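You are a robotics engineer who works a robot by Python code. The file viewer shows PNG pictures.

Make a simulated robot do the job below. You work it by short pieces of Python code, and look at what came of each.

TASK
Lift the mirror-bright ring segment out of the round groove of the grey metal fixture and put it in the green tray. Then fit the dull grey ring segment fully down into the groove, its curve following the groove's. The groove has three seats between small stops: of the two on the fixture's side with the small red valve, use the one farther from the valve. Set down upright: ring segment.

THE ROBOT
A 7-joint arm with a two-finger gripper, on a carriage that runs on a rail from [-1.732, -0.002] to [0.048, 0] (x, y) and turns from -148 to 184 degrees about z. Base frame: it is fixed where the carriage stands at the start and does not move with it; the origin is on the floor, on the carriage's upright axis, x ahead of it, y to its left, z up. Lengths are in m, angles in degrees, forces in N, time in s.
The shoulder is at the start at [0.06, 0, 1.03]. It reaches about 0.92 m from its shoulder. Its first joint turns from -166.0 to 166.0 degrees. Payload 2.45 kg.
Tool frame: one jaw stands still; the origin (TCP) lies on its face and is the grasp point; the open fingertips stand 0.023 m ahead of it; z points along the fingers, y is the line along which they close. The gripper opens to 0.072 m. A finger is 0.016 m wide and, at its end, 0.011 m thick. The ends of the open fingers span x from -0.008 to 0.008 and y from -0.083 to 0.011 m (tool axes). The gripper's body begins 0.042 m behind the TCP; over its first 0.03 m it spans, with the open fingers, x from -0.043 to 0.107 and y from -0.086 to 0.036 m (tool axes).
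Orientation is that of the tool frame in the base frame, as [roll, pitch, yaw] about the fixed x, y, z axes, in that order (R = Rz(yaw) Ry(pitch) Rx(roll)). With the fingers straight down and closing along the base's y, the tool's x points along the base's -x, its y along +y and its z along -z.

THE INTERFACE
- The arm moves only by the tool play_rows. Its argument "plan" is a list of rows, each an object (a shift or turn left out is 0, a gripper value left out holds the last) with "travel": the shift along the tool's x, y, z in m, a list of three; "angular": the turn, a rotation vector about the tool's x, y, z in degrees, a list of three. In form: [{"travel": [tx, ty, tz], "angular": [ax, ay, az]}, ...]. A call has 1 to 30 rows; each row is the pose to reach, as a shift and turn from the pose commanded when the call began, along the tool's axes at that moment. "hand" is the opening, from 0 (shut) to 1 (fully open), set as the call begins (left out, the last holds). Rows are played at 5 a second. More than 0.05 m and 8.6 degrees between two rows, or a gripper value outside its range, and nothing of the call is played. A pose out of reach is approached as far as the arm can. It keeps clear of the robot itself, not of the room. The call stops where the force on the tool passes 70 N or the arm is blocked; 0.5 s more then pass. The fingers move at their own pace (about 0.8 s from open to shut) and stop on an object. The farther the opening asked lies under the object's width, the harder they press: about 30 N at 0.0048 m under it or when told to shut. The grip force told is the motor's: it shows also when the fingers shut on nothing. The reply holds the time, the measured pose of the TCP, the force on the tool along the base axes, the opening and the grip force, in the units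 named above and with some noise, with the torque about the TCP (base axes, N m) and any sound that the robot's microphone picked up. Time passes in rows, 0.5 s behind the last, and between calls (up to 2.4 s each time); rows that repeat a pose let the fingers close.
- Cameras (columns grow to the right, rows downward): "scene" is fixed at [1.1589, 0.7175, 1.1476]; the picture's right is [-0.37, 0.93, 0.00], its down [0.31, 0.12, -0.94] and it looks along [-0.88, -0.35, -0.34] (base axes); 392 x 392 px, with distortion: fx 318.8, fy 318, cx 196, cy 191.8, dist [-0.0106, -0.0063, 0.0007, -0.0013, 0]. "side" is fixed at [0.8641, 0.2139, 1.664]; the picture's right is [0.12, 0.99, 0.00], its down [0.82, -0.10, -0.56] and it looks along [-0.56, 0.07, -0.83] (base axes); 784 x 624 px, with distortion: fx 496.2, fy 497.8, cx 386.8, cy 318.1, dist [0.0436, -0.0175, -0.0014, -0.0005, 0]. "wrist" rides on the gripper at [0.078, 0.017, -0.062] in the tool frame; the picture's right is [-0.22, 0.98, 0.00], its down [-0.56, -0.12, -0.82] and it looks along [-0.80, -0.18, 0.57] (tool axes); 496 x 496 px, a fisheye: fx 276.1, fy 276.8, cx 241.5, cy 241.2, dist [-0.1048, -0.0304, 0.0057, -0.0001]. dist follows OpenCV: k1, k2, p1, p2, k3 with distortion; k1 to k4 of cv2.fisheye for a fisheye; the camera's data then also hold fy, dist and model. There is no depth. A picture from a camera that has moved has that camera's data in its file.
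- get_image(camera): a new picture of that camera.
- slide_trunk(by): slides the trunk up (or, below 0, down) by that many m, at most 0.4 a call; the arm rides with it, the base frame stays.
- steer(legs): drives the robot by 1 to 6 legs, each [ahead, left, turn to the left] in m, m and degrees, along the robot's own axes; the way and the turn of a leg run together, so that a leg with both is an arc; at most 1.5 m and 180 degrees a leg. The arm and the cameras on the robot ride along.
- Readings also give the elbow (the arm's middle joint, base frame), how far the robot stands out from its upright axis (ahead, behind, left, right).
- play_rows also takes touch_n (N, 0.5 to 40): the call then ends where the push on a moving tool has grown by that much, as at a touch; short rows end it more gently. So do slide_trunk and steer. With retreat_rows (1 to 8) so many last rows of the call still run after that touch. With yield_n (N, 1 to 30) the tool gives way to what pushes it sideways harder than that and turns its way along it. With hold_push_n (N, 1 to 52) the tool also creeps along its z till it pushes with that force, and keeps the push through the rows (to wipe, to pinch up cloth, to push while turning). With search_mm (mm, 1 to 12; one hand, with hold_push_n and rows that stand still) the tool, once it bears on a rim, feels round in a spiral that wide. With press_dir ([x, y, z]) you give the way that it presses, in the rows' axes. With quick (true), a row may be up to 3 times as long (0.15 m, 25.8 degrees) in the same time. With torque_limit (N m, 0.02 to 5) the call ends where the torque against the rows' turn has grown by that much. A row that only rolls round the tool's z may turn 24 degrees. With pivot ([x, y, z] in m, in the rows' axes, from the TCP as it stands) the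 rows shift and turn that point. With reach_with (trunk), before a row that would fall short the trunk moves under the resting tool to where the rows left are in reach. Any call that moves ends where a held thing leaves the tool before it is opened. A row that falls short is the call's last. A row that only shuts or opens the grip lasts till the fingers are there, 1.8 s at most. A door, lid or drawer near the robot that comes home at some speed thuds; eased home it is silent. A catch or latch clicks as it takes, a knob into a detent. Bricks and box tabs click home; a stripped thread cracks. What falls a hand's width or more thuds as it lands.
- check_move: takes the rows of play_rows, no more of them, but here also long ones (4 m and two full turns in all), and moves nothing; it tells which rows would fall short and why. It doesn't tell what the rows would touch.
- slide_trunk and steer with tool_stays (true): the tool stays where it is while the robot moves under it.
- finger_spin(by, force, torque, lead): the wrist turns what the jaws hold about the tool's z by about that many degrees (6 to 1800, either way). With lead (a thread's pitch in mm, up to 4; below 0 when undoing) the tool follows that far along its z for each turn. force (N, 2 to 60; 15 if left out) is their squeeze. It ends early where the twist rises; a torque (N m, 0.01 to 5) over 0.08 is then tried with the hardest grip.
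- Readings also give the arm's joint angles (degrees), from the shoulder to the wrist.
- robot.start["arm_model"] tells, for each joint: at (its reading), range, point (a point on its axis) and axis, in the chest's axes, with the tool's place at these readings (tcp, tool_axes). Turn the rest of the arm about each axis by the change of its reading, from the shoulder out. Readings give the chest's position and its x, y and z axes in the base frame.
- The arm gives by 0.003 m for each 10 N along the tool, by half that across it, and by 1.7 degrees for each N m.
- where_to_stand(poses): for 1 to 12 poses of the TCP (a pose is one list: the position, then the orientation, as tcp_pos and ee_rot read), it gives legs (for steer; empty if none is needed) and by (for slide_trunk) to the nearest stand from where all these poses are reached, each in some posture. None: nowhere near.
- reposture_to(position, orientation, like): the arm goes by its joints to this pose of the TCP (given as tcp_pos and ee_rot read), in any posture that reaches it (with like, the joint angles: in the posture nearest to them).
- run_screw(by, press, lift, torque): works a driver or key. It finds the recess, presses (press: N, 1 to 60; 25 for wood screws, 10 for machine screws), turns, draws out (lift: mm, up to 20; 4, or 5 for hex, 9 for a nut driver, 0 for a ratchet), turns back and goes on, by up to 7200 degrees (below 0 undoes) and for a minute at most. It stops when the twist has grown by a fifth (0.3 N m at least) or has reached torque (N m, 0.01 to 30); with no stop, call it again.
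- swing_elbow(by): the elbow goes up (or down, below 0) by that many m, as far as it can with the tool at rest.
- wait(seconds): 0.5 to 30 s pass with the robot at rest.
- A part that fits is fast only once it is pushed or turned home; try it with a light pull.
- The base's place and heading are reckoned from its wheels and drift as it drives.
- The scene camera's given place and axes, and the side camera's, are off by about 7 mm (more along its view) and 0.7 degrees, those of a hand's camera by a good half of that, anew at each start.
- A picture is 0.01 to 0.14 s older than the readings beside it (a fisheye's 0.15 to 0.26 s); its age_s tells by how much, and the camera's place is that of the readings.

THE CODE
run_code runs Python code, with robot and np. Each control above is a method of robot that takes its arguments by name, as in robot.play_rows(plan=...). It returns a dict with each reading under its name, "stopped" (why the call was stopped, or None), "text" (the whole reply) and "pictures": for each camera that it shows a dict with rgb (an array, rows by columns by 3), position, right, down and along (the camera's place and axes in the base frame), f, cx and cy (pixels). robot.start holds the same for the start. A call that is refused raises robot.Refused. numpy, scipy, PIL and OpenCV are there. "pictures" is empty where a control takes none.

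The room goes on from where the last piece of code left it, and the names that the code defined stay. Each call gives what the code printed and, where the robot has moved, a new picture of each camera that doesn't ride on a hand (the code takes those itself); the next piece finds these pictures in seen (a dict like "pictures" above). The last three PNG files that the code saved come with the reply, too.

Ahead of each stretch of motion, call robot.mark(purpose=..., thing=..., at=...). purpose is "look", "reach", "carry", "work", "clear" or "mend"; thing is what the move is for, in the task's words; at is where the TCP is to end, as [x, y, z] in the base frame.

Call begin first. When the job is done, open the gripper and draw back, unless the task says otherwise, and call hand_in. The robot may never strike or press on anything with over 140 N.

Request:
begin()

```text
The code runs in /workdir/runs/start0.
t: 0.0
tcp_pos: [0.4711, -0.0151, 1.0272]
ee_rot: [180.0, -0.1, -180.0]
wrist_force: [0.6, 0.7, -0.8]
ft_torque: [0.0, -0.01, 0.01]
finger_gap: 0.0719
gripper_force: 0.0
joint angles: [-8.4, 16.9, -12.5, 117.8, -9.1, 53.5, -21.2]
elbow: [0.213, 0.0137, 1.4082]
trunk travel left (down, up): [-0.513, 0.077]
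robot x, y, heading: [-0.0035, -0.0007, -0.2]
stands out: [0.528, 1.942, 0.281, 0.219]
chest position: [-0.0003, -0.0, 1.0309]
chest axes: [[1.0, 0.0, 0.0], [0.0, 1.0, 0.0], [0.0, 0.0, 1.0]]
at 0 s; pictures: scene, side
```

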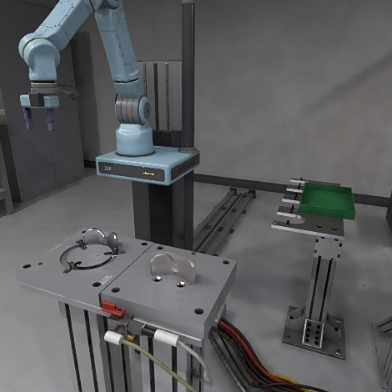

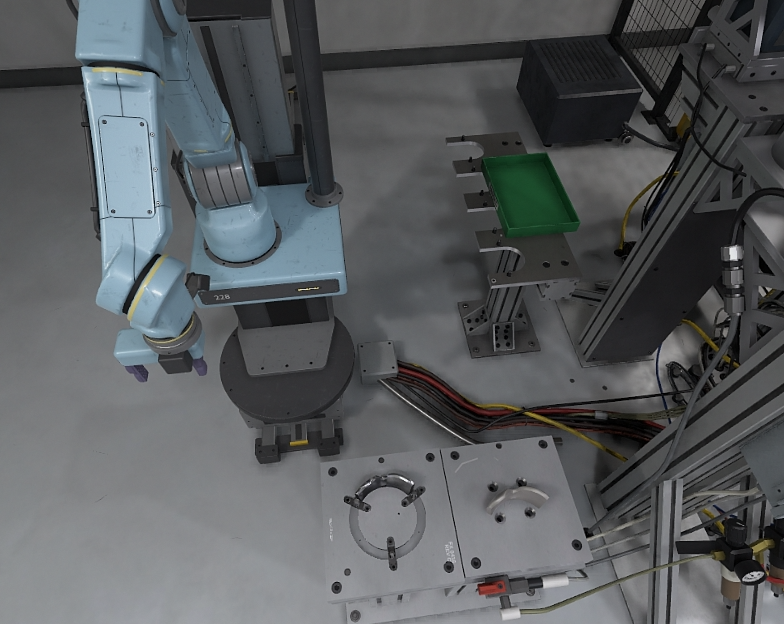

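```python
import cv2, json
from PIL import Image
print(robot.start.keys())
print(robot.start['arm_model'])
P=robot.start['pictures']
for k,v in P.items(): print(k,{a:b for a,b in v.items() if a!='rgb'})
def crop(p,x0,y0,x1,y1,s,name):
    im=p['rgb'] if isinstance(p,dict) else p
    c=cv2.resize(im[y0:y1,x0:x1],None,fx=s,fy=s,interpolation=cv2.INTER_CUBIC)
    Image.fromarray(c).save(name)
crop(P['side'],310,420,610,624,4,'a.png')
crop(P['scene'],10,210,250,370,5,'b.png')
w=robot.get_image(camera='wrist')
print(w['text'])
Image.fromarray(w['pictures']['wrist']['rgb']).resize((992,992)).save('c.png')
print({a:b for a,b in w['pictures']['wrist'].items() if a!='rgb'})
```

```text
dict_keys(['stopped', 'text', 't', 'tcp_pos', 'ee_rot', 'wrist_force', 'ft_torque', 'finger_gap', 'gripper_force', 'joint angles', 'elbow', 'trunk travel left (down, up)', 'robot x, y, heading', 'stands out', 'chest position', 'chest axes', 'pictures', 'arm_model'])
{'at': [-8.44, 16.85, -12.52, 117.77, -9.13, 53.47, -21.19], 'range': [[-164.0, 164.0], [-84.0, 118.0], [-147.0, 147.0], [2.0, 147.0], [-164.0, 164.0], [-164.0, 164.0], [-172.0, 172.0]], 'point': [[0.06, 0.0, -0.1684], [0.06, 0.0, 0.0], [0.0949, 0.0052, 0.1165], [0.213, 0.0143, 0.3776], [0.3136, 0.0052, 0.3328], [0.4706, -0.0142, 0.1793], [0.4706, -0.0142, 0.1093]], 'axis': [[0.0, 0.0, -1.0], [-0.1468, 0.9892, 0.0], [0.2868, 0.0426, 0.9571], [0.0619, 0.9961, -0.0628], [0.7122, -0.0882, -0.6964], [0.3131, 0.8073, -0.5002], [0.0001, -0.0001, -1.0]], 'slides': [False, False, False, False, False, False, False], 'tcp': [0.4706, -0.0142, -0.0023], 'tool_axes': [[-1.0, 0.0, -0.0001], [0.0, 1.0, -0.0001], [0.0001, -0.0001, -1.0]]}
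scene {'position': array([1.1589, 0.7175, 1.1476]), 'right': array([-0.3689,  0.9295,  0.    ]), 'down': array([ 0.3116,  0.1237, -0.9421]), 'along': array([-0.8757, -0.3475, -0.3353]), 'f': 318.8, 'cx': 196.0, 'cy': 191.8, 'fy': 318.0, 'dist': array([-0.0106, -0.0063,  0.0007, -0.0013,  0.    ]), 'model': 'radial', 'age_s': 0.098}
wrist {'position': array([0.3934, 0.0042, 1.0906]), 'right': array([0.2181, 0.9759, 0.0011]), 'down': array([ 0.5606, -0.1263,  0.8183]), 'along': array([ 0.7988, -0.1778, -0.5747]), 'f': 276.1, 'cx': 241.5, 'cy': 241.2, 'fy': 276.8, 'dist': array([-1.048e-01, -3.040e-02,  5.700e-03, -1.000e-04]), 'model': 'fisheye', 'age_s': 0.254}
side {'position': array([0.8641, 0.2139, 1.664 ]), 'right': array([0.123 , 0.9924, 0.    ]), 'down': array([ 0.8193, -0.1015, -0.5643]), 'along': array([-0.56  ,  0.0694, -0.8256]), 'f': 496.2, 'cx': 386.8, 'cy': 318.1, 'fy': 497.8, 'dist': array([ 0.0436, -0.0175, -0.0014, -0.0005,  0.    ]), 'model': 'radial', 'age_s': 0.097}
taken
{'position': array([0.3934, 0.0042, 1.0906]), 'right': array([0.2181, 0.9759, 0.0011]), 'down': array([ 0.5606, -0.1263,  0.8183]), 'along': array([ 0.7988, -0.1778, -0.5747]), 'f': 276.1, 'cx': 241.5, 'cy': 241.2, 'fy': 276.8, 'dist': array([-1.048e-01, -3.040e-02,  5.700e-03, -1.000e-04]), 'model': 'fisheye', 'age_s': 0.254}
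at 0 s; pictures: a.png, b.png, c.png
```

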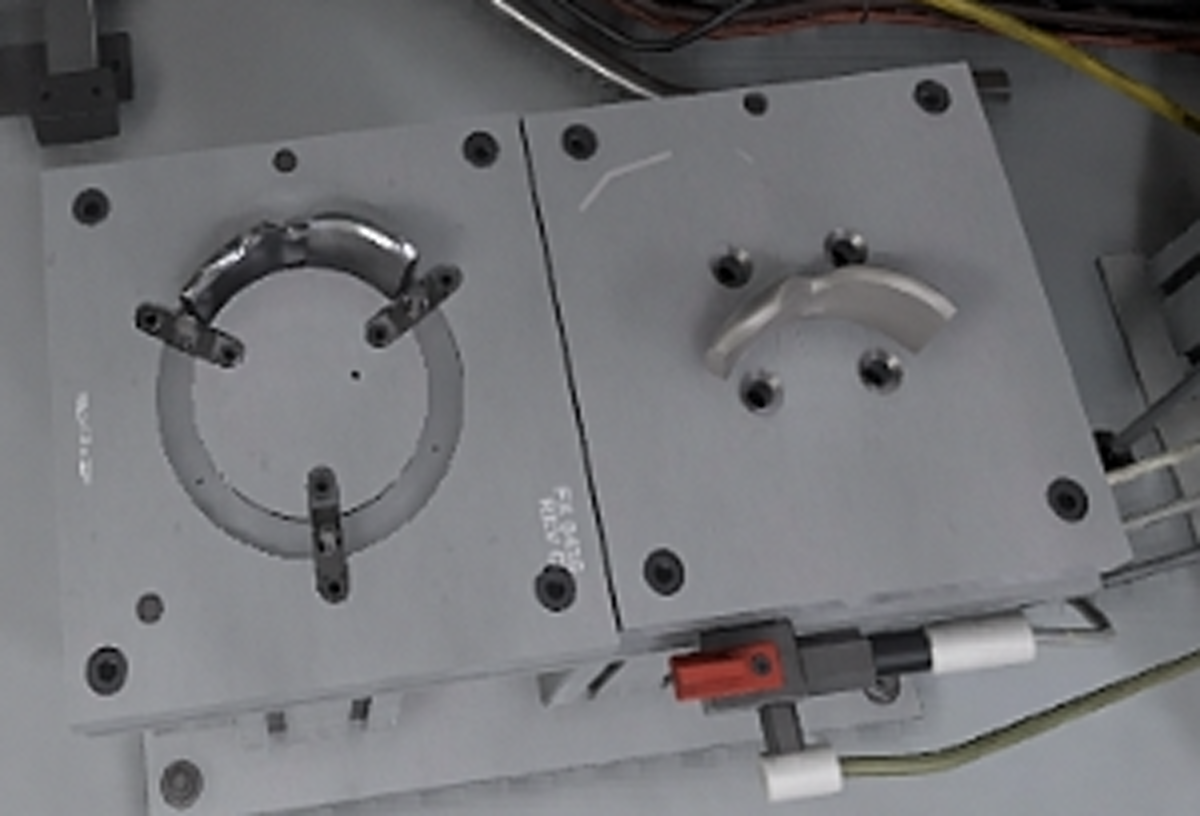

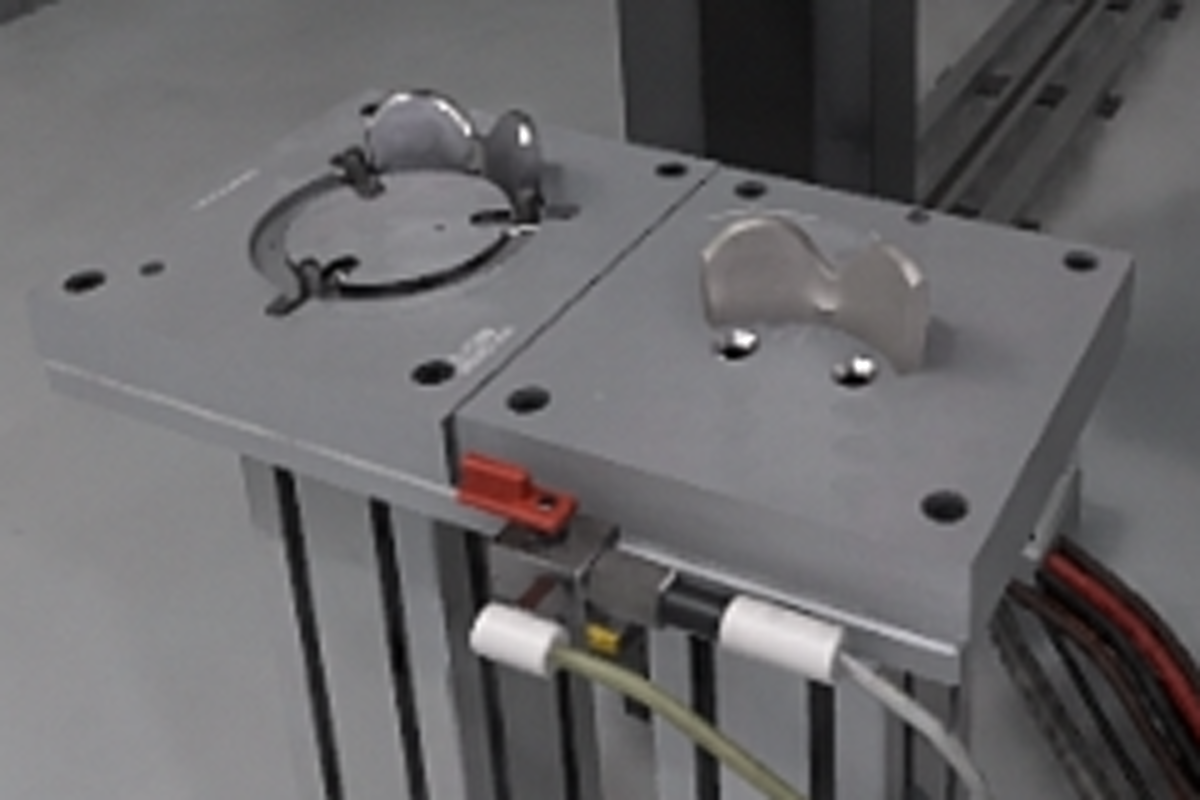

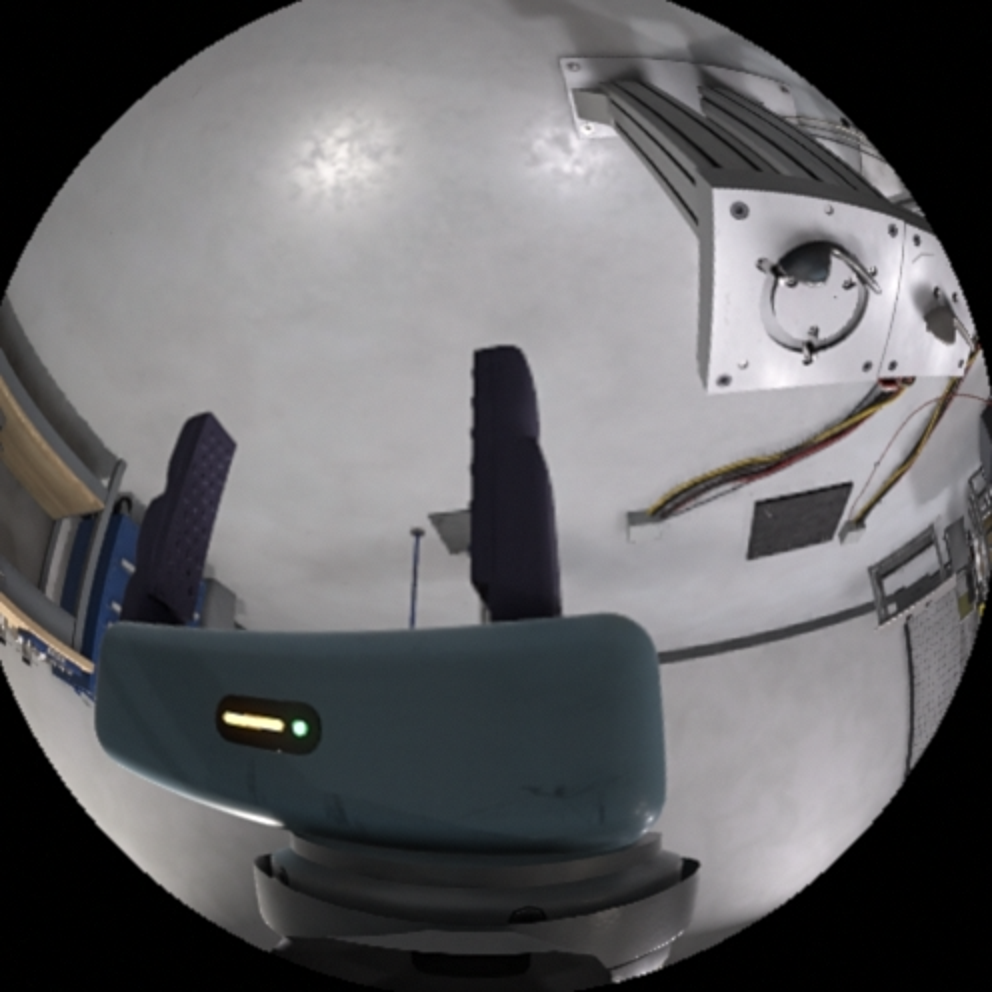

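```python
from scipy.spatial.transform import Rotation as Rot
from scipy.optimize import least_squares
np.set_printoptions(precision=4,suppress=True,linewidth=160)
def KD(p): return np.array([[p['f'],0,p['cx']],[0,p['fy'],p['cy']],[0,0,1.]]),np.array(p['dist'],float)
def RC(p):
    M=np.array([p['right'],p['down'],p['along']],float)
    U,_,V=np.linalg.svd(M); return U@V
def proj(p,X):
    X=np.atleast_2d(np.array(X,float)); Xc=(X-p['position'])@RC(p).T
    K,D=KD(p)
    if p['model']=='fisheye':
        r=np.hypot(Xc[:,0],Xc[:,1]); th=np.arctan2(r,Xc[:,2])
        td=th*(1+D[0]*th**2+D[1]*th**4+D[2]*th**6+D[3]*th**8)
        s=td/np.maximum(r,1e-12)
        return np.c_[K[0,0]*Xc[:,0]*s+K[0,2],K[1,1]*Xc[:,1]*s+K[1,2]]
    return cv2.projectPoints(Xc.reshape(-1,1,3),np.zeros(3),np.zeros(3),K,D)[0].reshape(-1,2)
def ray(p,uv):
    uv=np.atleast_2d(np.array(uv,float)); K,D=KD(p)
    if p['model']=='fisheye':
        x=(uv[:,0]-K[0,2])/K[0,0]; y=(uv[:,1]-K[1,2])/K[1,1]; td=np.hypot(x,y); th=td.copy()
        for _ in range(30):
            f=th*(1+D[0]*th**2+D[1]*th**4+D[2]*th**6+D[3]*th**8)-td
            th-=f/(1+3*D[0]*th**2+5*D[1]*th**4+7*D[2]*th**6+9*D[3]*th**8)
        d=np.c_[np.sin(th)*x/np.maximum(td,1e-12),np.sin(th)*y/np.maximum(td,1e-12),np.cos(th)]
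    else:
        n=cv2.undistortPoints(uv.reshape(-1,1,2),K,D).reshape(-1,2); d=np.c_[n,np.ones(len(n))]
    d=d@RC(p); return d/np.linalg.norm(d,axis=1)[:,None]
def onz(p,uv,z):
    d=ray(p,uv); t=(z-p['position'][2])/d[:,2]; return p['position']+d*t[:,None]
def tri(obs):
    A=np.zeros((3,3));b=np.zeros(3)
    for p,uv in obs:
        d=ray(p,uv)[0];M=np.eye(3)-np.outer(d,d);A+=M;b+=M@p['position']
    X=np.linalg.solve(A,b)
    return X,[np.round(proj(p,X)[0]-uv,1) for p,uv in obs]
def avg(cam,n=6):
    ims=[];
    for i in range(n):
        r=robot.get_image(camera=cam);p=r['pictures'][cam];ims.append(p['rgb'].astype(float))
    p=dict(p);p['rgb']=np.clip(np.mean(ims,0),0,255).round().astype(np.uint8);return p
S0=avg('side');C0=avg('scene');W0=avg('wrist')
crop(S0,330,460,440,580,9,'a.png')
crop(C0,45,215,135,285,12,'b.png')
crop(W0,340,80,496,210,7,'c.png')
sa=lambda x,y:np.array([310+(x+.5)/4-.5,420+(y+.5)/4-.5])
sb=lambda x,y:np.array([10+(x+.5)/5-.5,210+(y+.5)/5-.5])
sc=lambda x,y:np.array([(x+.5)/2-.5,(y+.5)/2-.5])
F={'A1':(sa(91,206),sb(370,108),sc(739,210)),'A2':(sa(481,149),sb(671,169),sc(893,231)),'A3':(sa(555,588),sb(433,372),sc(867,367)),'A4':(sa(107,670),sb(83,281),sc(723,380)),
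'B1':(sa(579,142),sb(749,189),sc(917,240)),'B2':(sa(932,96),sb(1080,261),None),'B3':(sa(1067,499),sb(944,506),None),'B4':(sa(664,571),sb(528,399),sc(892,366))}
for k,v in F.items():
    print(k,tri([(S0,v[0]),(C0,v[1])]), None if v[2] is None else tri([(S0,v[0]),(C0,v[1]),(W0,v[2])]))
```

```text
A1 (array([0.5677, 0.1556, 0.7647]), [array([ 2.5, -3.6]), array([-2.9,  1.1])]) (array([0.5655, 0.1532, 0.7614]), [array([ 1.3, -4.1]), array([-2.9,  1.7]), array([1.3, 0.6])])
A2 (array([0.5637, 0.3361, 0.7625]), [array([ 2.4, -3.2]), array([-2.8,  1.3])]) (array([0.5624, 0.3343, 0.7593]), [array([ 1.3, -3.2]), array([-3.1,  2.1]), array([1.2, 0.4])])
A3 (array([0.7448, 0.3343, 0.7645]), [array([ 2.5, -4.6]), array([-4.1,  1.7])]) (array([0.7426, 0.3321, 0.7592]), [array([ 0.6, -5.4]), array([-4. ,  3.1]), array([1. , 0.9])])
A4 (array([0.7498, 0.1518, 0.7655]), [array([ 3.1, -6.1]), array([-4.8,  1.5])]) (array([0.7471, 0.1488, 0.7601]), [array([ 1.3, -7.2]), array([-4.4,  2.8]), array([0.9, 1.3])])
B1 (array([0.5665, 0.3813, 0.7625]), [array([ 2.3, -2.9]), array([-2.6,  1.2])]) (array([0.5644, 0.3799, 0.7586]), [array([ 1.1, -3.2]), array([-2.6,  2.1]), array([0.9, 0.7])])
B2 (array([0.5663, 0.5485, 0.7617]), [array([ 1.8, -1.8]), array([-1.9,  1. ])]) None
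B3 (array([0.74  , 0.5507, 0.7645]), [array([ 1.9, -2.6]), array([-2.7,  1.5])]) None
B4 (array([0.7447, 0.3795, 0.7644]), [array([ 2.3, -4.1]), array([-3.7,  1.7])]) (array([0.7424, 0.3773, 0.7587]), [array([ 0.2, -4.9]), array([-3.7,  3.2]), array([1.1, 0.9])])
at 0 s; pictures: a.png, b.png, c.png
```

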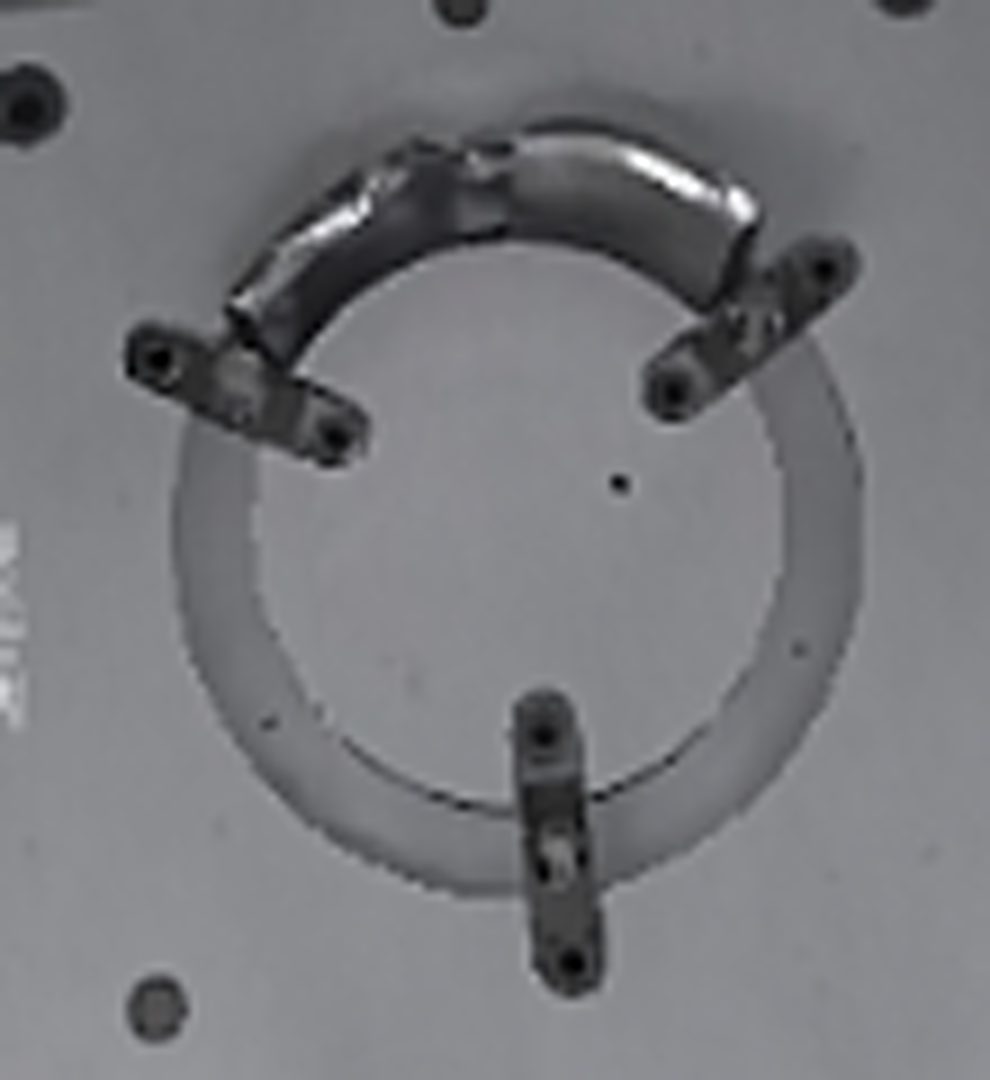

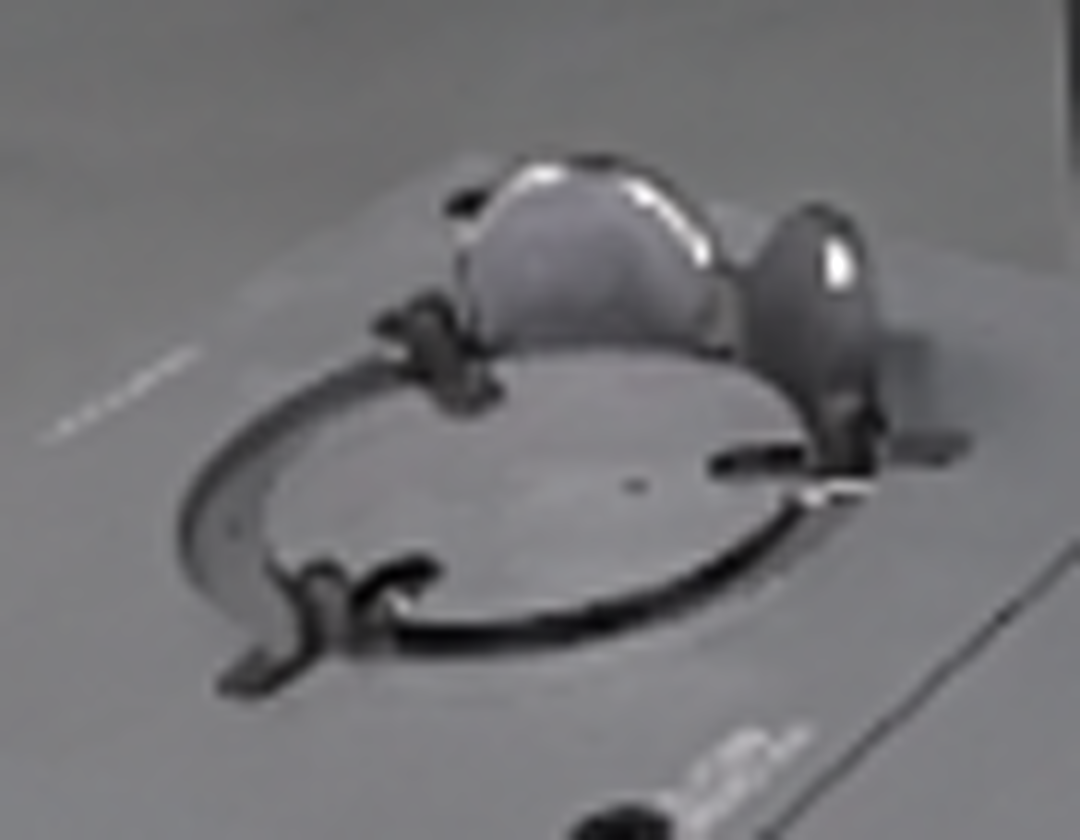

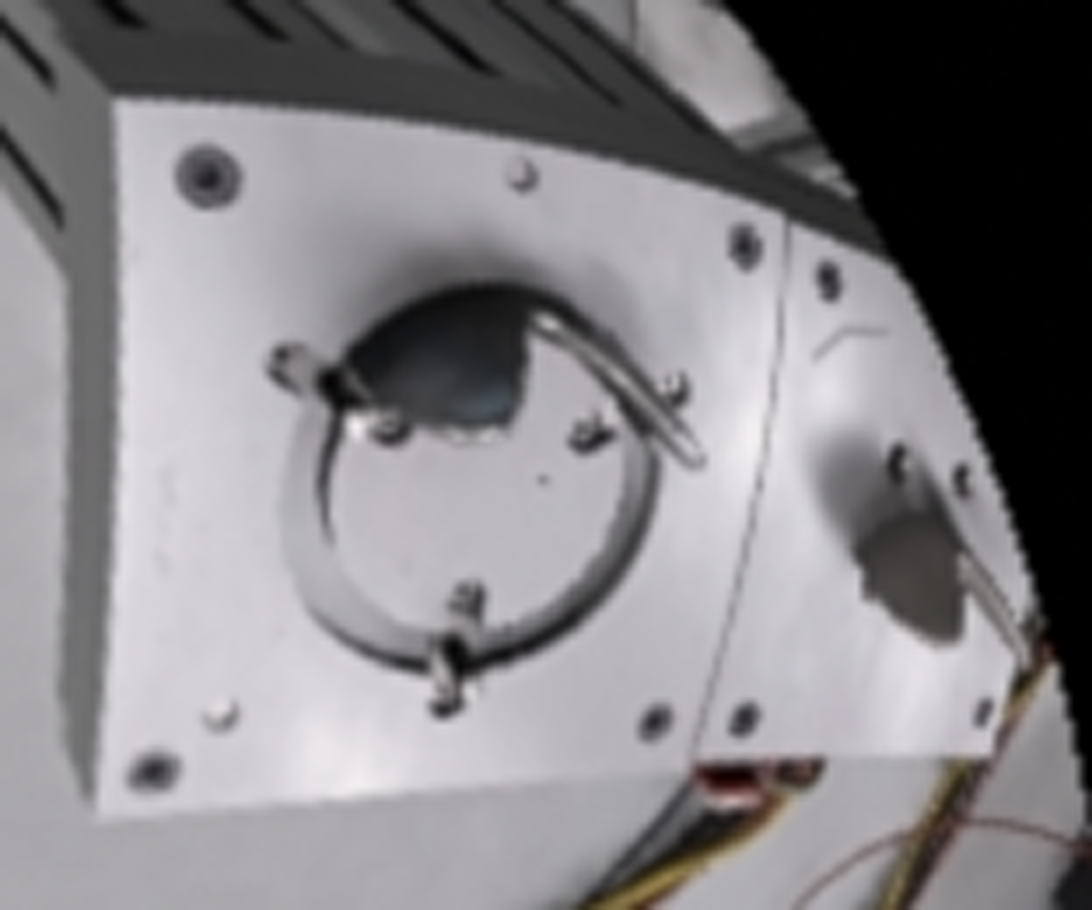

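```python
crop(S0,470,465,570,535,11,'a.png')
crop(C0,140,240,210,300,14,'b.png')
a=cv2.resize(S0['rgb'][120:310,430:610],None,fx=4,fy=4,interpolation=cv2.INTER_CUBIC)
b=cv2.resize(C0['rgb'][160:255,265:365],None,fx=8,fy=8,interpolation=cv2.INTER_CUBIC)
Image.fromarray(np.hstack([a,b])).save('c.png')
s9=lambda x,y:np.array([330+(x+.5)/9-.5,460+(y+.5)/9-.5])
def circ(Pn):
    A=np.c_[2*Pn[:,0],2*Pn[:,1],np.ones(len(Pn))];s=np.linalg.lstsq(A,(Pn[:,:2]**2).sum(1),rcond=None)[0]
    return s[:2],np.sqrt(s[2]+s[0]**2+s[1]**2)
print(circ(onz(S0,[s9(*q) for q in [(172,530),(200,690),(310,825),(480,897),(700,850),(820,720),(863,540),(840,400)]],0.76)))
print(circ(onz(S0,[s9(*q) for q in [(252,530),(280,655),(380,770),(470,803),(660,772),(760,650),(785,530),(520,242),(380,285),(650,272)]],0.76)))
print(onz(S0,[s9(*q) for q in [(157,357),(335,435),(675,392),(824,268),(543,733),(571,963)]],0.762))
```

```text
(array([0.6625, 0.2395]), np.float64(0.0663563274223777))
(array([0.6623, 0.2399]), np.float64(0.05132579217698132))
[[0.6251 0.1731 0.762 ]
 [0.6438 0.2062 0.762 ]
 [0.6441 0.2725 0.762 ]
 [0.6245 0.3051 0.762 ]
 [0.7011 0.2394 0.762 ]
 [0.7395 0.2396 0.762 ]]
at 0 s; pictures: a.png, b.png, c.png
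```

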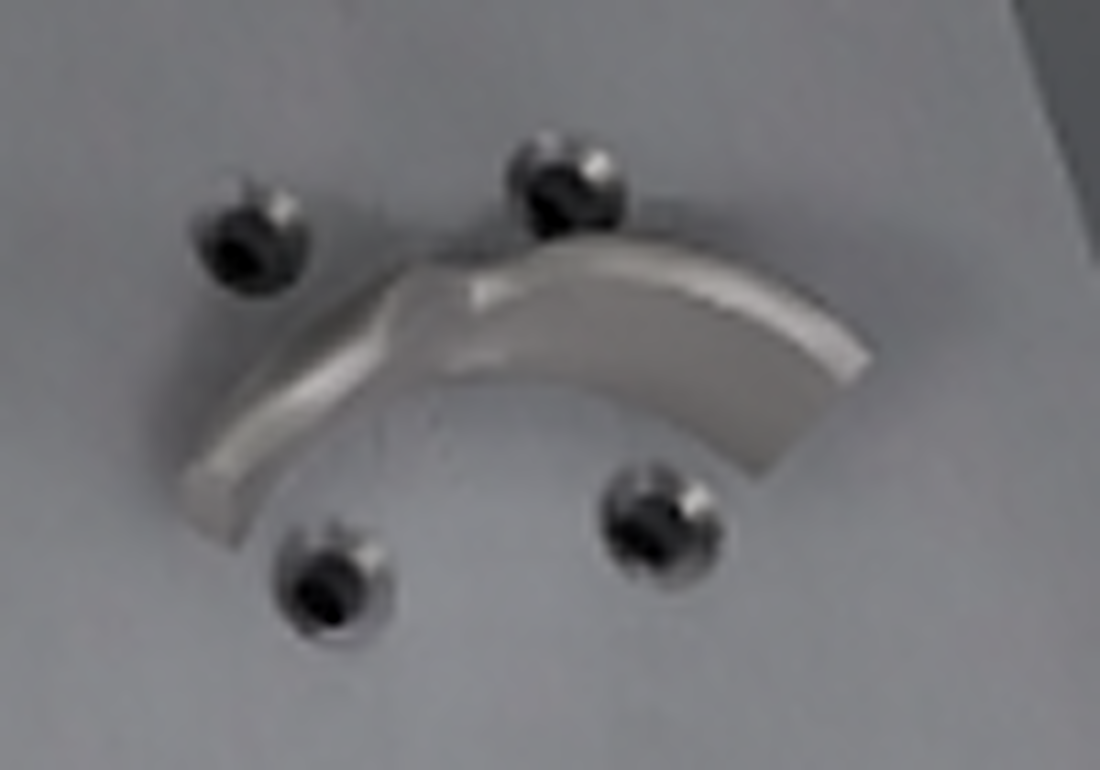

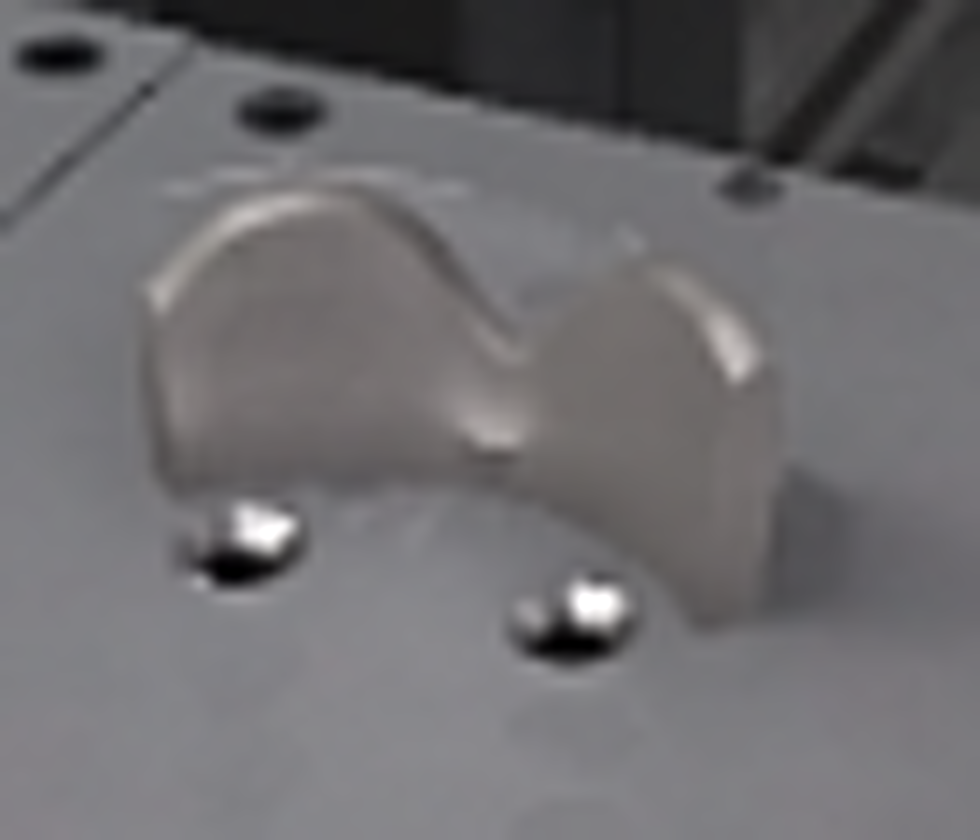

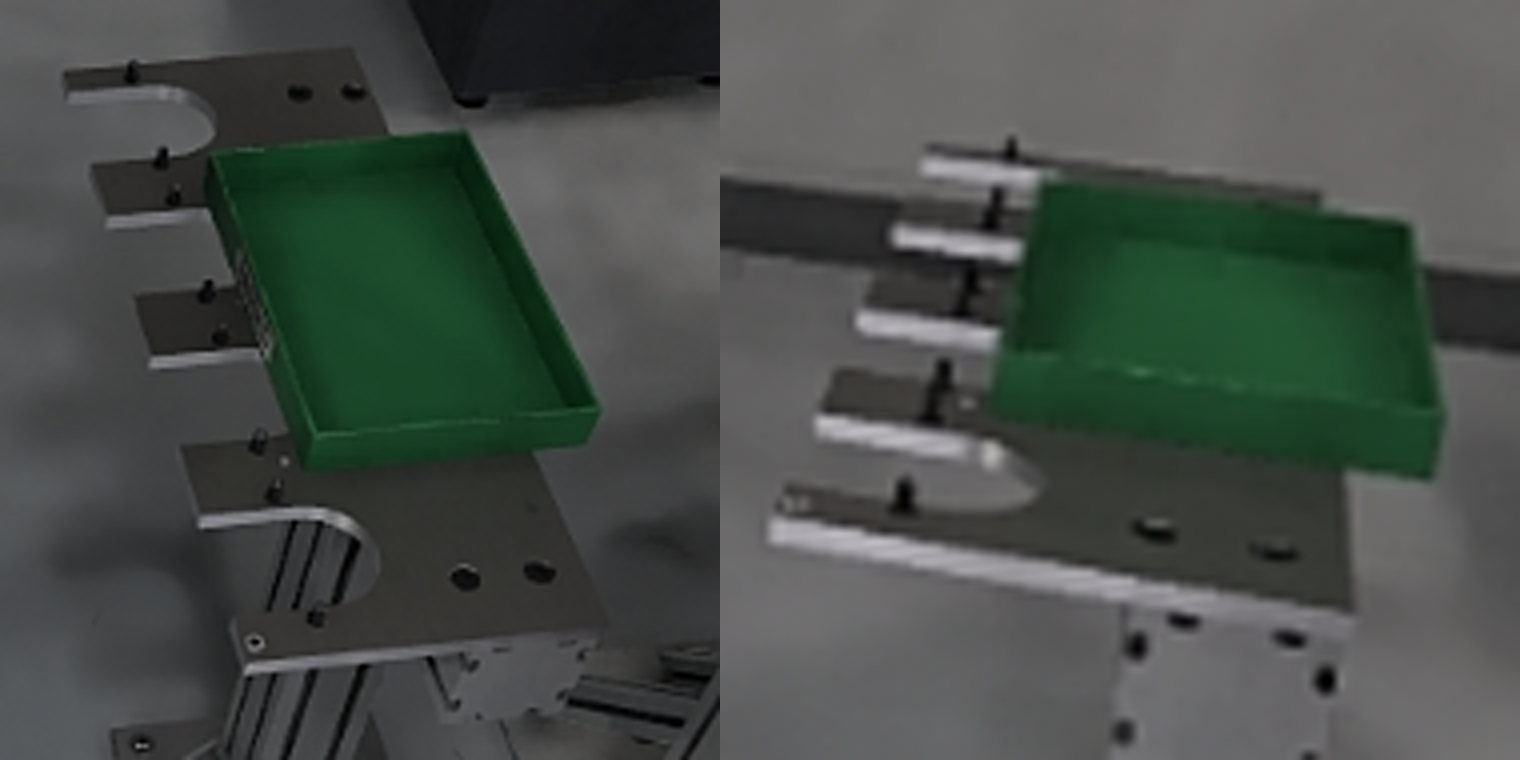

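```python
def mk(x0,y0,s,ox=0): return lambda x,y:np.array([x0+(x-ox+.5)/s-.5,y0+(y+.5)/s-.5])
ts=mk(430,120,4);tc=mk(265,160,8,720);ds=mk(470,465,11);dc=mk(140,240,14);gc=mk(45,215,12);gw=mk(340,80,7)
OB=[] # (name, picture key, uv)
PIC={'S0':(S0,'side'),'C0':(C0,'scene'),'W0':(W0,'wrist')}
for k,v in F.items():
    OB+= [(k,'S0',v[0]),(k,'C0',v[1])]
for k,q in {'A1':(209,177),'A2':(745,246),'A3':(655,722),'A4':(153,772),'B1':(828,280),'B4':(743,719),'B3':(983,713),'dot':(544,480)}.items(): OB.append((k,'W0',gw(*q)))
OB+=[('dot','S0',s9(619,483)),('dot','C0',gc(635,485))]
for k,a,b in [('T1',(209,155),(1040,180)),('T2',(467,131),(1412,222)),('T3',(600,408),(1446,410)),('T4',(314,434),(1000,352)),
  ('R1',(465,577),(1154,528)),('R2',(540,572),(1274,547)),('R3',(254,641),(792,502)),('R4',(63,71),(930,144)),('R5',(353,47),(1322,192)),('R6',(198,515),(816,413)),('R7',(150,356),(857,311)),('R8',(106,217),(893,226)),('T3b',(587,444),(1434,479)),('T4b',(306,470),(995,418))]:
    OB+=[(k,'S0',ts(*a)),(k,'C0',tc(*b))]
for k,a,b in [('D1b',(237,550),(175,495)),('D2b',(760,478),(705,630)),('D2t',(848,382),(738,382)),('D1t',(225,478),(160,305))]:
    OB+=[(k,'S0',ds(*a)),(k,'C0',dc(*b))]
def corr(p,e):
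    q=dict(p);M=RC(p);q['position']=p['position']+e[:3]@M
    M2=Rot.from_rotvec(e[3:6]).as_matrix()@M;q['right'],q['down'],q['along']=M2;return q
PLANE={'A1','A2','A3','A4','B1','B2','B3','B4','dot'}
def BA(verbose=True):
    names=sorted({o[0] for o in OB});cams=['side','scene','wrist'];wk=[k for k in PIC if PIC[k][1]=='wrist' and any(o[1]==k for o in OB)]
    X0=np.array([tri([(PIC[o[1]][0],o[2]) for o in OB if o[0]==n])[0] for n in names])
    by={k:([names.index(o[0]) for o in OB if o[1]==k],np.array([o[2] for o in OB if o[1]==k])) for k in PIC if any(o[1]==k for o in OB)}
    nw=len(wk)
    def un(x): return dict(zip(cams,x[:18].reshape(3,6))),dict(zip(wk,x[18:18+6*nw].reshape(-1,6))),x[18+6*nw:].reshape(-1,3)
    def cam(k,E,Wk): 
        e=E[PIC[k][1]]+(Wk[k] if k in Wk else 0);return corr(PIC[k][0],e)
    def res(x):
        E,Wk,X=un(x);r=[]
        for k,(i,uv) in by.items(): r.append(((proj(cam(k,E,Wk),X[i])-uv)/0.4).ravel())
        for c in cams:
            s=0.55 if c=='wrist' else 1
            r.append(E[c]/(s*np.array([.004,.004,.006,.007,.007,.007])))
        for k in wk: r.append(Wk[k]/np.array([.0005]*3+[.0012]*3))
        for grp in [PLANE,{'T1','T2','T3','T4'},{'R%d'%i for i in range(1,9)}|{'T3b','T4b'}]:
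            z=X[[names.index(n) for n in names if n in grp],2];r.append((z-z.mean())/0.0005)
        return np.concatenate(r)
    s=least_squares(res,np.r_[np.zeros(18+6*nw),X0.ravel()],x_scale=0.003,loss='soft_l1',f_scale=2)
    E,Wk,X=un(s.x);cov=np.linalg.inv(s.jac.T@s.jac);sd=np.sqrt(np.diag(cov))[18+6*nw:].reshape(-1,3)
    CC={k:cam(k,E,Wk) for k in PIC}
    if verbose:
        for c in cams: print(c,E[c][:3]*1000,np.degrees(E[c][3:]))
        for k,(i,uv) in by.items(): 
            d=proj(CC[k],X[i])-uv;j=np.abs(d).max(1).argmax();print(k,'rms',np.sqrt((d**2).mean()).round(2),'worst',names[i[j]],d[j])
        for n,x,d in zip(names,X,sd): print(n,x,(d*1000).round(1))
    return E,CC,dict(zip(names,X))
E,CC,X=BA()
```

```text
side [ 0.5321 -0.129   9.5664] [-0.1729 -0.1886  0.0208]
scene [-2.183   2.9664 -5.9497] [0.1058 0.3494 0.5496]
wrist [-0.1125  0.8186 -3.024 ] [ 0.1128 -0.0688 -0.0592]
S0 rms 0.13 worst A1 [-0.1906  0.4899]
C0 rms 0.22 worst A1 [0.9485 0.0954]
W0 rms 0.1 worst B3 [-0.1825 -0.0184]
A1 [0.5668 0.155  0.7576] [3.  2.3 3.4]
A2 [0.5623 0.335  0.7574] [3.  2.7 3.4]
A3 [0.7431 0.3334 0.7573] [3.2 2.6 3.4]
A4 [0.7495 0.1507 0.7573] [3.2 2.3 3.4]
B1 [0.5645 0.3802 0.7573] [3.1 2.8 3.4]
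B2 [0.5629 0.5478 0.7572] [3.3 3.5 3.4]
B3 [0.7362 0.5508 0.7573] [3.4 3.4 3.4]
B4 [0.7426 0.3786 0.7572] [3.3 2.7 3.4]
D1b [0.6739 0.4216 0.7586] [3.2 2.9 3.5]
D1t [0.669  0.4164 0.7867] [3.1 2.8 3.4]
D2b [0.6727 0.5065 0.7573] [3.3 3.2 3.5]
D2t [0.6694 0.5105 0.7977] [3.2 3.2 3.3]
R1 [0.0585 0.7397 0.6586] [6.3 5.6 4.7]
R2 [0.0604 0.7893 0.6586] [6.4 5.9 4.7]
R3 [0.0941 0.5887 0.6587] [5.8 4.7 4.7]
R4 [-0.4984  0.5792  0.6585] [11.4  6.1  4.7]
R5 [-0.4979  0.818   0.6585] [11.8  7.4  4.8]
R6 [-0.017   0.5793  0.6584] [6.7 4.9 4.7]
R7 [-0.1697  0.579   0.6585] [8.  5.2 4.7]
R8 [-0.3207  0.5782  0.6585] [9.4 5.6 4.7]
T1 [-0.3406  0.6568  0.6914] [9.8 6.  4.8]
T2 [-0.3426  0.8564  0.6914] [10.2  7.2  4.8]
T3 [-0.0487  0.8575  0.6915] [7.4 6.5 4.8]
T3b [-0.047   0.8584  0.6586] [7.4 6.5 4.7]
T4 [-0.0492  0.6604  0.6914] [7.  5.3 4.8]
T4b [-0.0477  0.6616  0.6584] [7.  5.3 4.7]
dot [0.6518 0.2639 0.7572] [3.1 2.4 3.4]
at 0 s; pictures: none, as the robot has not moved
```

```python
def Rpsi(psi):
    a=np.radians(psi);y=np.array([np.cos(a),np.sin(a),0]);z=np.array([0,0,-1.]);return np.c_[np.cross(y,z),y,z]
def eul(R): return Rot.from_matrix(R).as_euler('xyz',degrees=True)
def pose(p,psi): return [float(v) for v in list(p)+list(eul(Rpsi(psi)))]
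zp=0.7573
print(circ(onz(CC['S0'],[s9(*q) for q in [(172,530),(200,690),(310,825),(480,897),(700,850),(820,720),(863,540),(840,400)]],zp)))
B_=[pose([0.60,0.243,0.785],0),pose([0.60,0.243,0.88],0)]
D_=[pose([0.655,0.465,0.785],0),pose([0.655,0.465,0.87],0)]
G_=[pose([0.683,0.195,0.78],120),pose([0.683,0.195,0.87],120)]
for nm,ps in [('bright',B_),('dull',D_),('seat',G_),('dull+seat',D_+G_),('all',B_+D_+G_)]:
    print(nm,robot.where_to_stand(poses=ps)['text'])
for xy in [(-0.195,0.75),(-0.13,0.72),(-0.12,0.70)]:
  for psi in [90,0]:
    T_=[pose([*xy,0.69],psi),pose([*xy,0.80],psi)]
    print(xy,psi,robot.where_to_stand(poses=T_)['text'])
print(robot.where_to_stand(poses=T_+B_))
```

```text
(array([0.6557, 0.2438]), np.float64(0.06603617699715575))
bright legs: [[0.0457, 0.0, 0.0]]
by: 0.0
dull legs: None
by: None
seat legs: [[0.0457, 0.0, 0.0]]
by: 0.0
dull+seat legs: None
by: None
all legs: None
by: None
(-0.195, 0.75) 90 legs: [[-0.15, -0.0001, 0.0], [0.0, 0.0, 90.0]]
by: -0.1
(-0.195, 0.75) 0 legs: [[-0.15, -0.0001, 0.0], [0.0, 0.0, 90.0]]
by: -0.1
(-0.13, 0.72) 90 legs: [[-0.0759, -0.0001, 0.0], [0.0, 0.0, 60.0]]
by: -0.1
(-0.13, 0.72) 0 legs: [[-0.0759, -0.0001, 0.0], [0.0, 0.0, 60.0]]
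by: -0.1
(-0.12, 0.7) 90 legs: [[-0.0759, -0.0001, 0.0], [0.0, 0.0, 60.0]]
by: -0.1
(-0.12, 0.7) 0 legs: [[-0.0759, -0.0001, 0.0], [0.0, 0.0, 60.0]]
by: -0.1
{'stopped': None, 'text': 'legs: [[0.0, 0.0, 30.0]]\nby: -0.1', 'legs': [[0.0, 0.0, 30.0]], 'by': -0.1, 'pictures': {}}
at 0 s; pictures: scene, side
```

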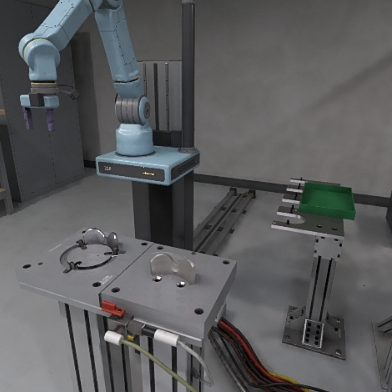

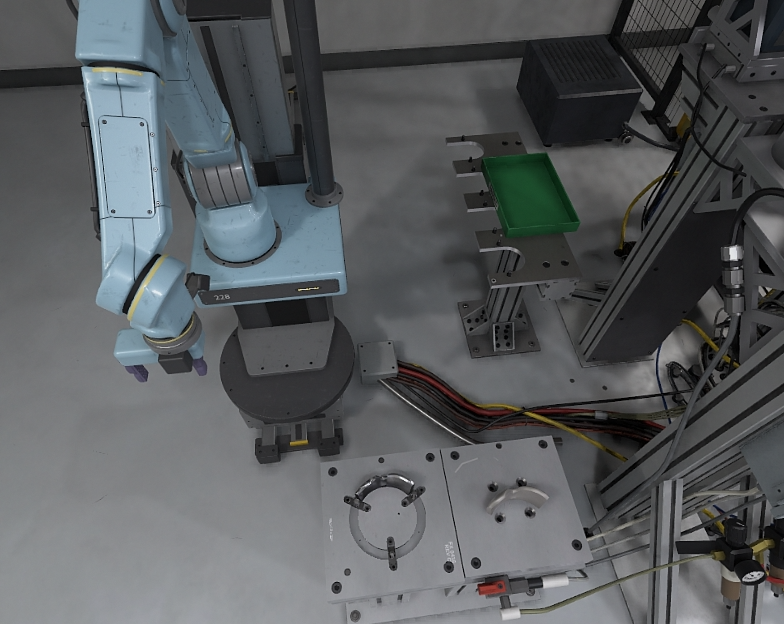

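```python
for xy in [(0.655,0.465),(0.660,0.437)]:
  for psi in [0,28,90,180,208]:
    for z in [0.785,0.85]:
        print(xy,psi,z,robot.where_to_stand(poses=[pose([*xy,z],psi)])['text'].replace('\n',' '))
cur=robot.start
def Rof(r): return Rot.from_euler('xyz',r['ee_rot'],degrees=True).as_matrix()
def row(p0,R0,p,R): return {'travel':[float(v) for v in R0.T@(np.array(p)-p0)],'angular':[float(v) for v in Rot.from_matrix(R0.T@R).as_rotvec(degrees=True)]}
p0=np.array(cur['tcp_pos']);R0=Rof(cur)
for p,psi in [([0.60,0.243,0.785],0),([0.683,0.195,0.785],120),([0.62,0.43,0.785],0),([0.63,0.44,0.785],0),([0.655,0.465,0.785],0)]:
    print(p,psi,np.hypot(p[0]-.06,p[1]),robot.check_move(plan=[row(p0,R0,np.array(p)+[0,0,.08],Rpsi(psi)),row(p0,R0,p,Rpsi(psi))])['text'])
```

```text
(0.655, 0.465) 0 0.785 legs: None by: None
(0.655, 0.465) 0 0.85 legs: None by: None
(0.655, 0.465) 28 0.785 legs: None by: None
(0.655, 0.465) 28 0.85 legs: None by: None
(0.655, 0.465) 90 0.785 legs: None by: None
(0.655, 0.465) 90 0.85 legs: None by: None
(0.655, 0.465) 180 0.785 legs: None by: None
(0.655, 0.465) 180 0.85 legs: None by: None
(0.655, 0.465) 208 0.785 legs: None by: None
(0.655, 0.465) 208 0.85 legs: None by: None
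(0.66, 0.437) 0 0.785 legs: [[0.0457, 0.0, 0.0], [0.0, 0.0, 30.0]] by: 0.0
(0.66, 0.437) 0 0.85 legs: [[0.0457, 0.0, 0.0], [0.0, 0.0, 30.0]] by: 0.0
(0.66, 0.437) 28 0.785 legs: [[0.0457, 0.0, 0.0], [0.0, 0.0, 30.0]] by: 0.0
(0.66, 0.437) 28 0.85 legs: [[0.0457, 0.0, 0.0], [0.0, 0.0, 30.0]] by: 0.0
(0.66, 0.437) 90 0.785 legs: [[0.0457, 0.0, 0.0], [0.0, 0.0, 30.0]] by: 0.0
(0.66, 0.437) 90 0.85 legs: [[0.0457, 0.0, 0.0], [0.0, 0.0, 30.0]] by: 0.0
(0.66, 0.437) 180 0.785 legs: [[0.0457, 0.0, 0.0], [0.0, 0.0, 30.0]] by: 0.0
(0.66, 0.437) 180 0.85 legs: [[0.0457, 0.0, 0.0], [0.0, 0.0, 30.0]] by: 0.0
(0.66, 0.437) 208 0.785 legs: [[0.0457, 0.0, 0.0], [0.0, 0.0, 30.0]] by: 0.0
(0.66, 0.437) 208 0.85 legs: [[0.0457, 0.0, 0.0], [0.0, 0.0, 30.0]] by: 0.0
[0.6, 0.243, 0.785] 0 0.5921562293854553 every row is in reach
[0.683, 0.195, 0.785] 120 0.6528047181202048 every row is in reach
[0.62, 0.43, 0.785] 0 0.7060453243241541 every row is in reach
[0.63, 0.44, 0.785] 0 0.7200694410957877 every row is in reach
[0.655, 0.465, 0.785] 0 0.7551489919214618 would fall short: row 1, 2 (row 1: the arm is stretched; short by 0.025 m and 4.0 degrees; no clear posture reaches the last pose from here; it does with the tool turned by [21.0, -21.0, 0.0] degrees about the base axes; with reach_with the robot looks for a place from which the rows are in reach)
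at 0 s; pictures: scene, side
```

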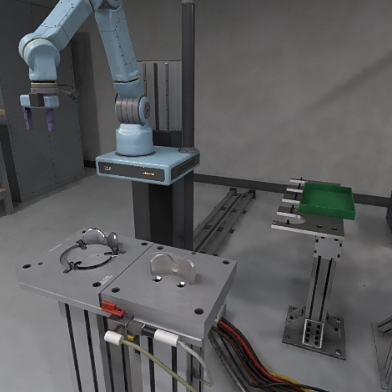

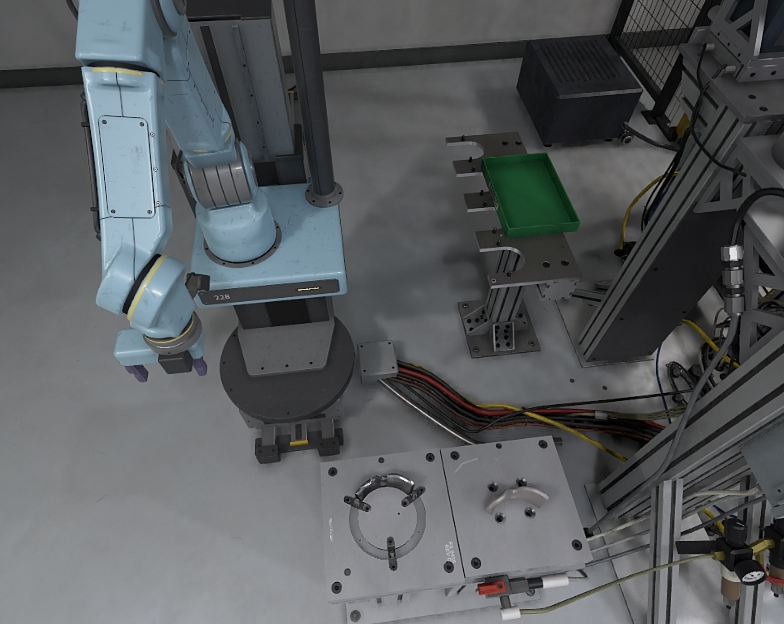

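```python
from scipy.spatial.transform import Slerp
from scipy.interpolate import CubicSpline
def avg(cam,n=6):
    ps=[robot.get_image(camera=cam)['pictures'][cam] for i in range(n)]
    p=dict(ps[-1]);p['rgb']=np.clip(np.mean([q['rgb'].astype(float) for q in ps],0),0,255).round().astype(np.uint8)
    for k in ['position','right','down','along']: p[k]=np.mean([q[k] for q in ps],0)
    p['sd']=np.std([q['position'] for q in ps],0)
    return p
CMD={'p':np.array([0.4708,-0.0146,1.0278]),'R':Rpsi(90)}
def show(r): print({k:r.get(k) for k in ['stopped','t','tcp_pos','ee_rot','wrist_force','ft_torque','finger_gap','gripper_force','joint angles','chest position']})
def path(ps,R,step=0.035,ang=7.0,nmin=3):
    pts=np.array([CMD['p']]+[np.array(q,float) for q in ps]);d=np.r_[0,np.cumsum(np.linalg.norm(np.diff(pts,axis=0),axis=1))];L=d[-1]
    cs=CubicSpline(d/L,pts,bc_type='natural') if L>1e-6 else (lambda s:pts[0])
    rv=Rot.from_matrix(CMD['R'].T@R).as_rotvec();A=np.degrees(np.linalg.norm(rv))
    n=max(nmin,int(np.ceil(1.3*max(L/step,A/ang))))
    t=np.arange(1,n+1)/n;s=t-0.3*np.sin(2*np.pi*t)/(2*np.pi)*1.0
    s=0.5*t+0.5*(1-np.cos(np.pi*t))/2
    return [row(CMD['p'],CMD['R'],cs(u),CMD['R']@Rot.from_rotvec(rv*u).as_matrix()) for u in s]
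def go(ps,R=None,step=0.035,ang=7.0,nmin=3,**kw):
    if np.ndim(ps)==1: ps=[ps]
    R=CMD['R'] if R is None else R
    r=robot.play_rows(plan=path(ps,R,step,ang,nmin),**kw)
    if r['stopped'] is None: CMD['p']=np.array(ps[-1],float);CMD['R']=R
    else: CMD['p']=np.array(r['tcp_pos']);CMD['R']=R;print(r['text'])
    show(r);return r
robot.mark(purpose='reach',thing='mirror-bright ring segment',at=[0.605,0.243,0.88])
r=go([0.56,0.16,0.95],Rpsi(40),hand=0.5)
W1=avg('wrist');print(W1['sd'],W1['position'],r['pictures'].keys())
crop(W1,0,0,496,496,2.4,'a.png')
```

```text
{'stopped': None, 't': 2.5, 'tcp_pos': [0.5598, 0.1592, 0.9497], 'ee_rot': [-179.9, 0.3, 130.1], 'wrist_force': [0.4, -1.1, 0.2], 'ft_torque': [-0.01, -0.01, 0.0], 'finger_gap': 0.0359, 'gripper_force': 0.1, 'joint angles': [-31.8, 37.7, -20.3, 99.2, 2.5, 53.8, 39.3], 'chest position': [-0.0004, -0.0001, 1.0309]}
[0. 0. 0.] [0.5223 0.2315 1.0122] dict_keys([])
at 2 s; pictures: scene, side, a.png
```

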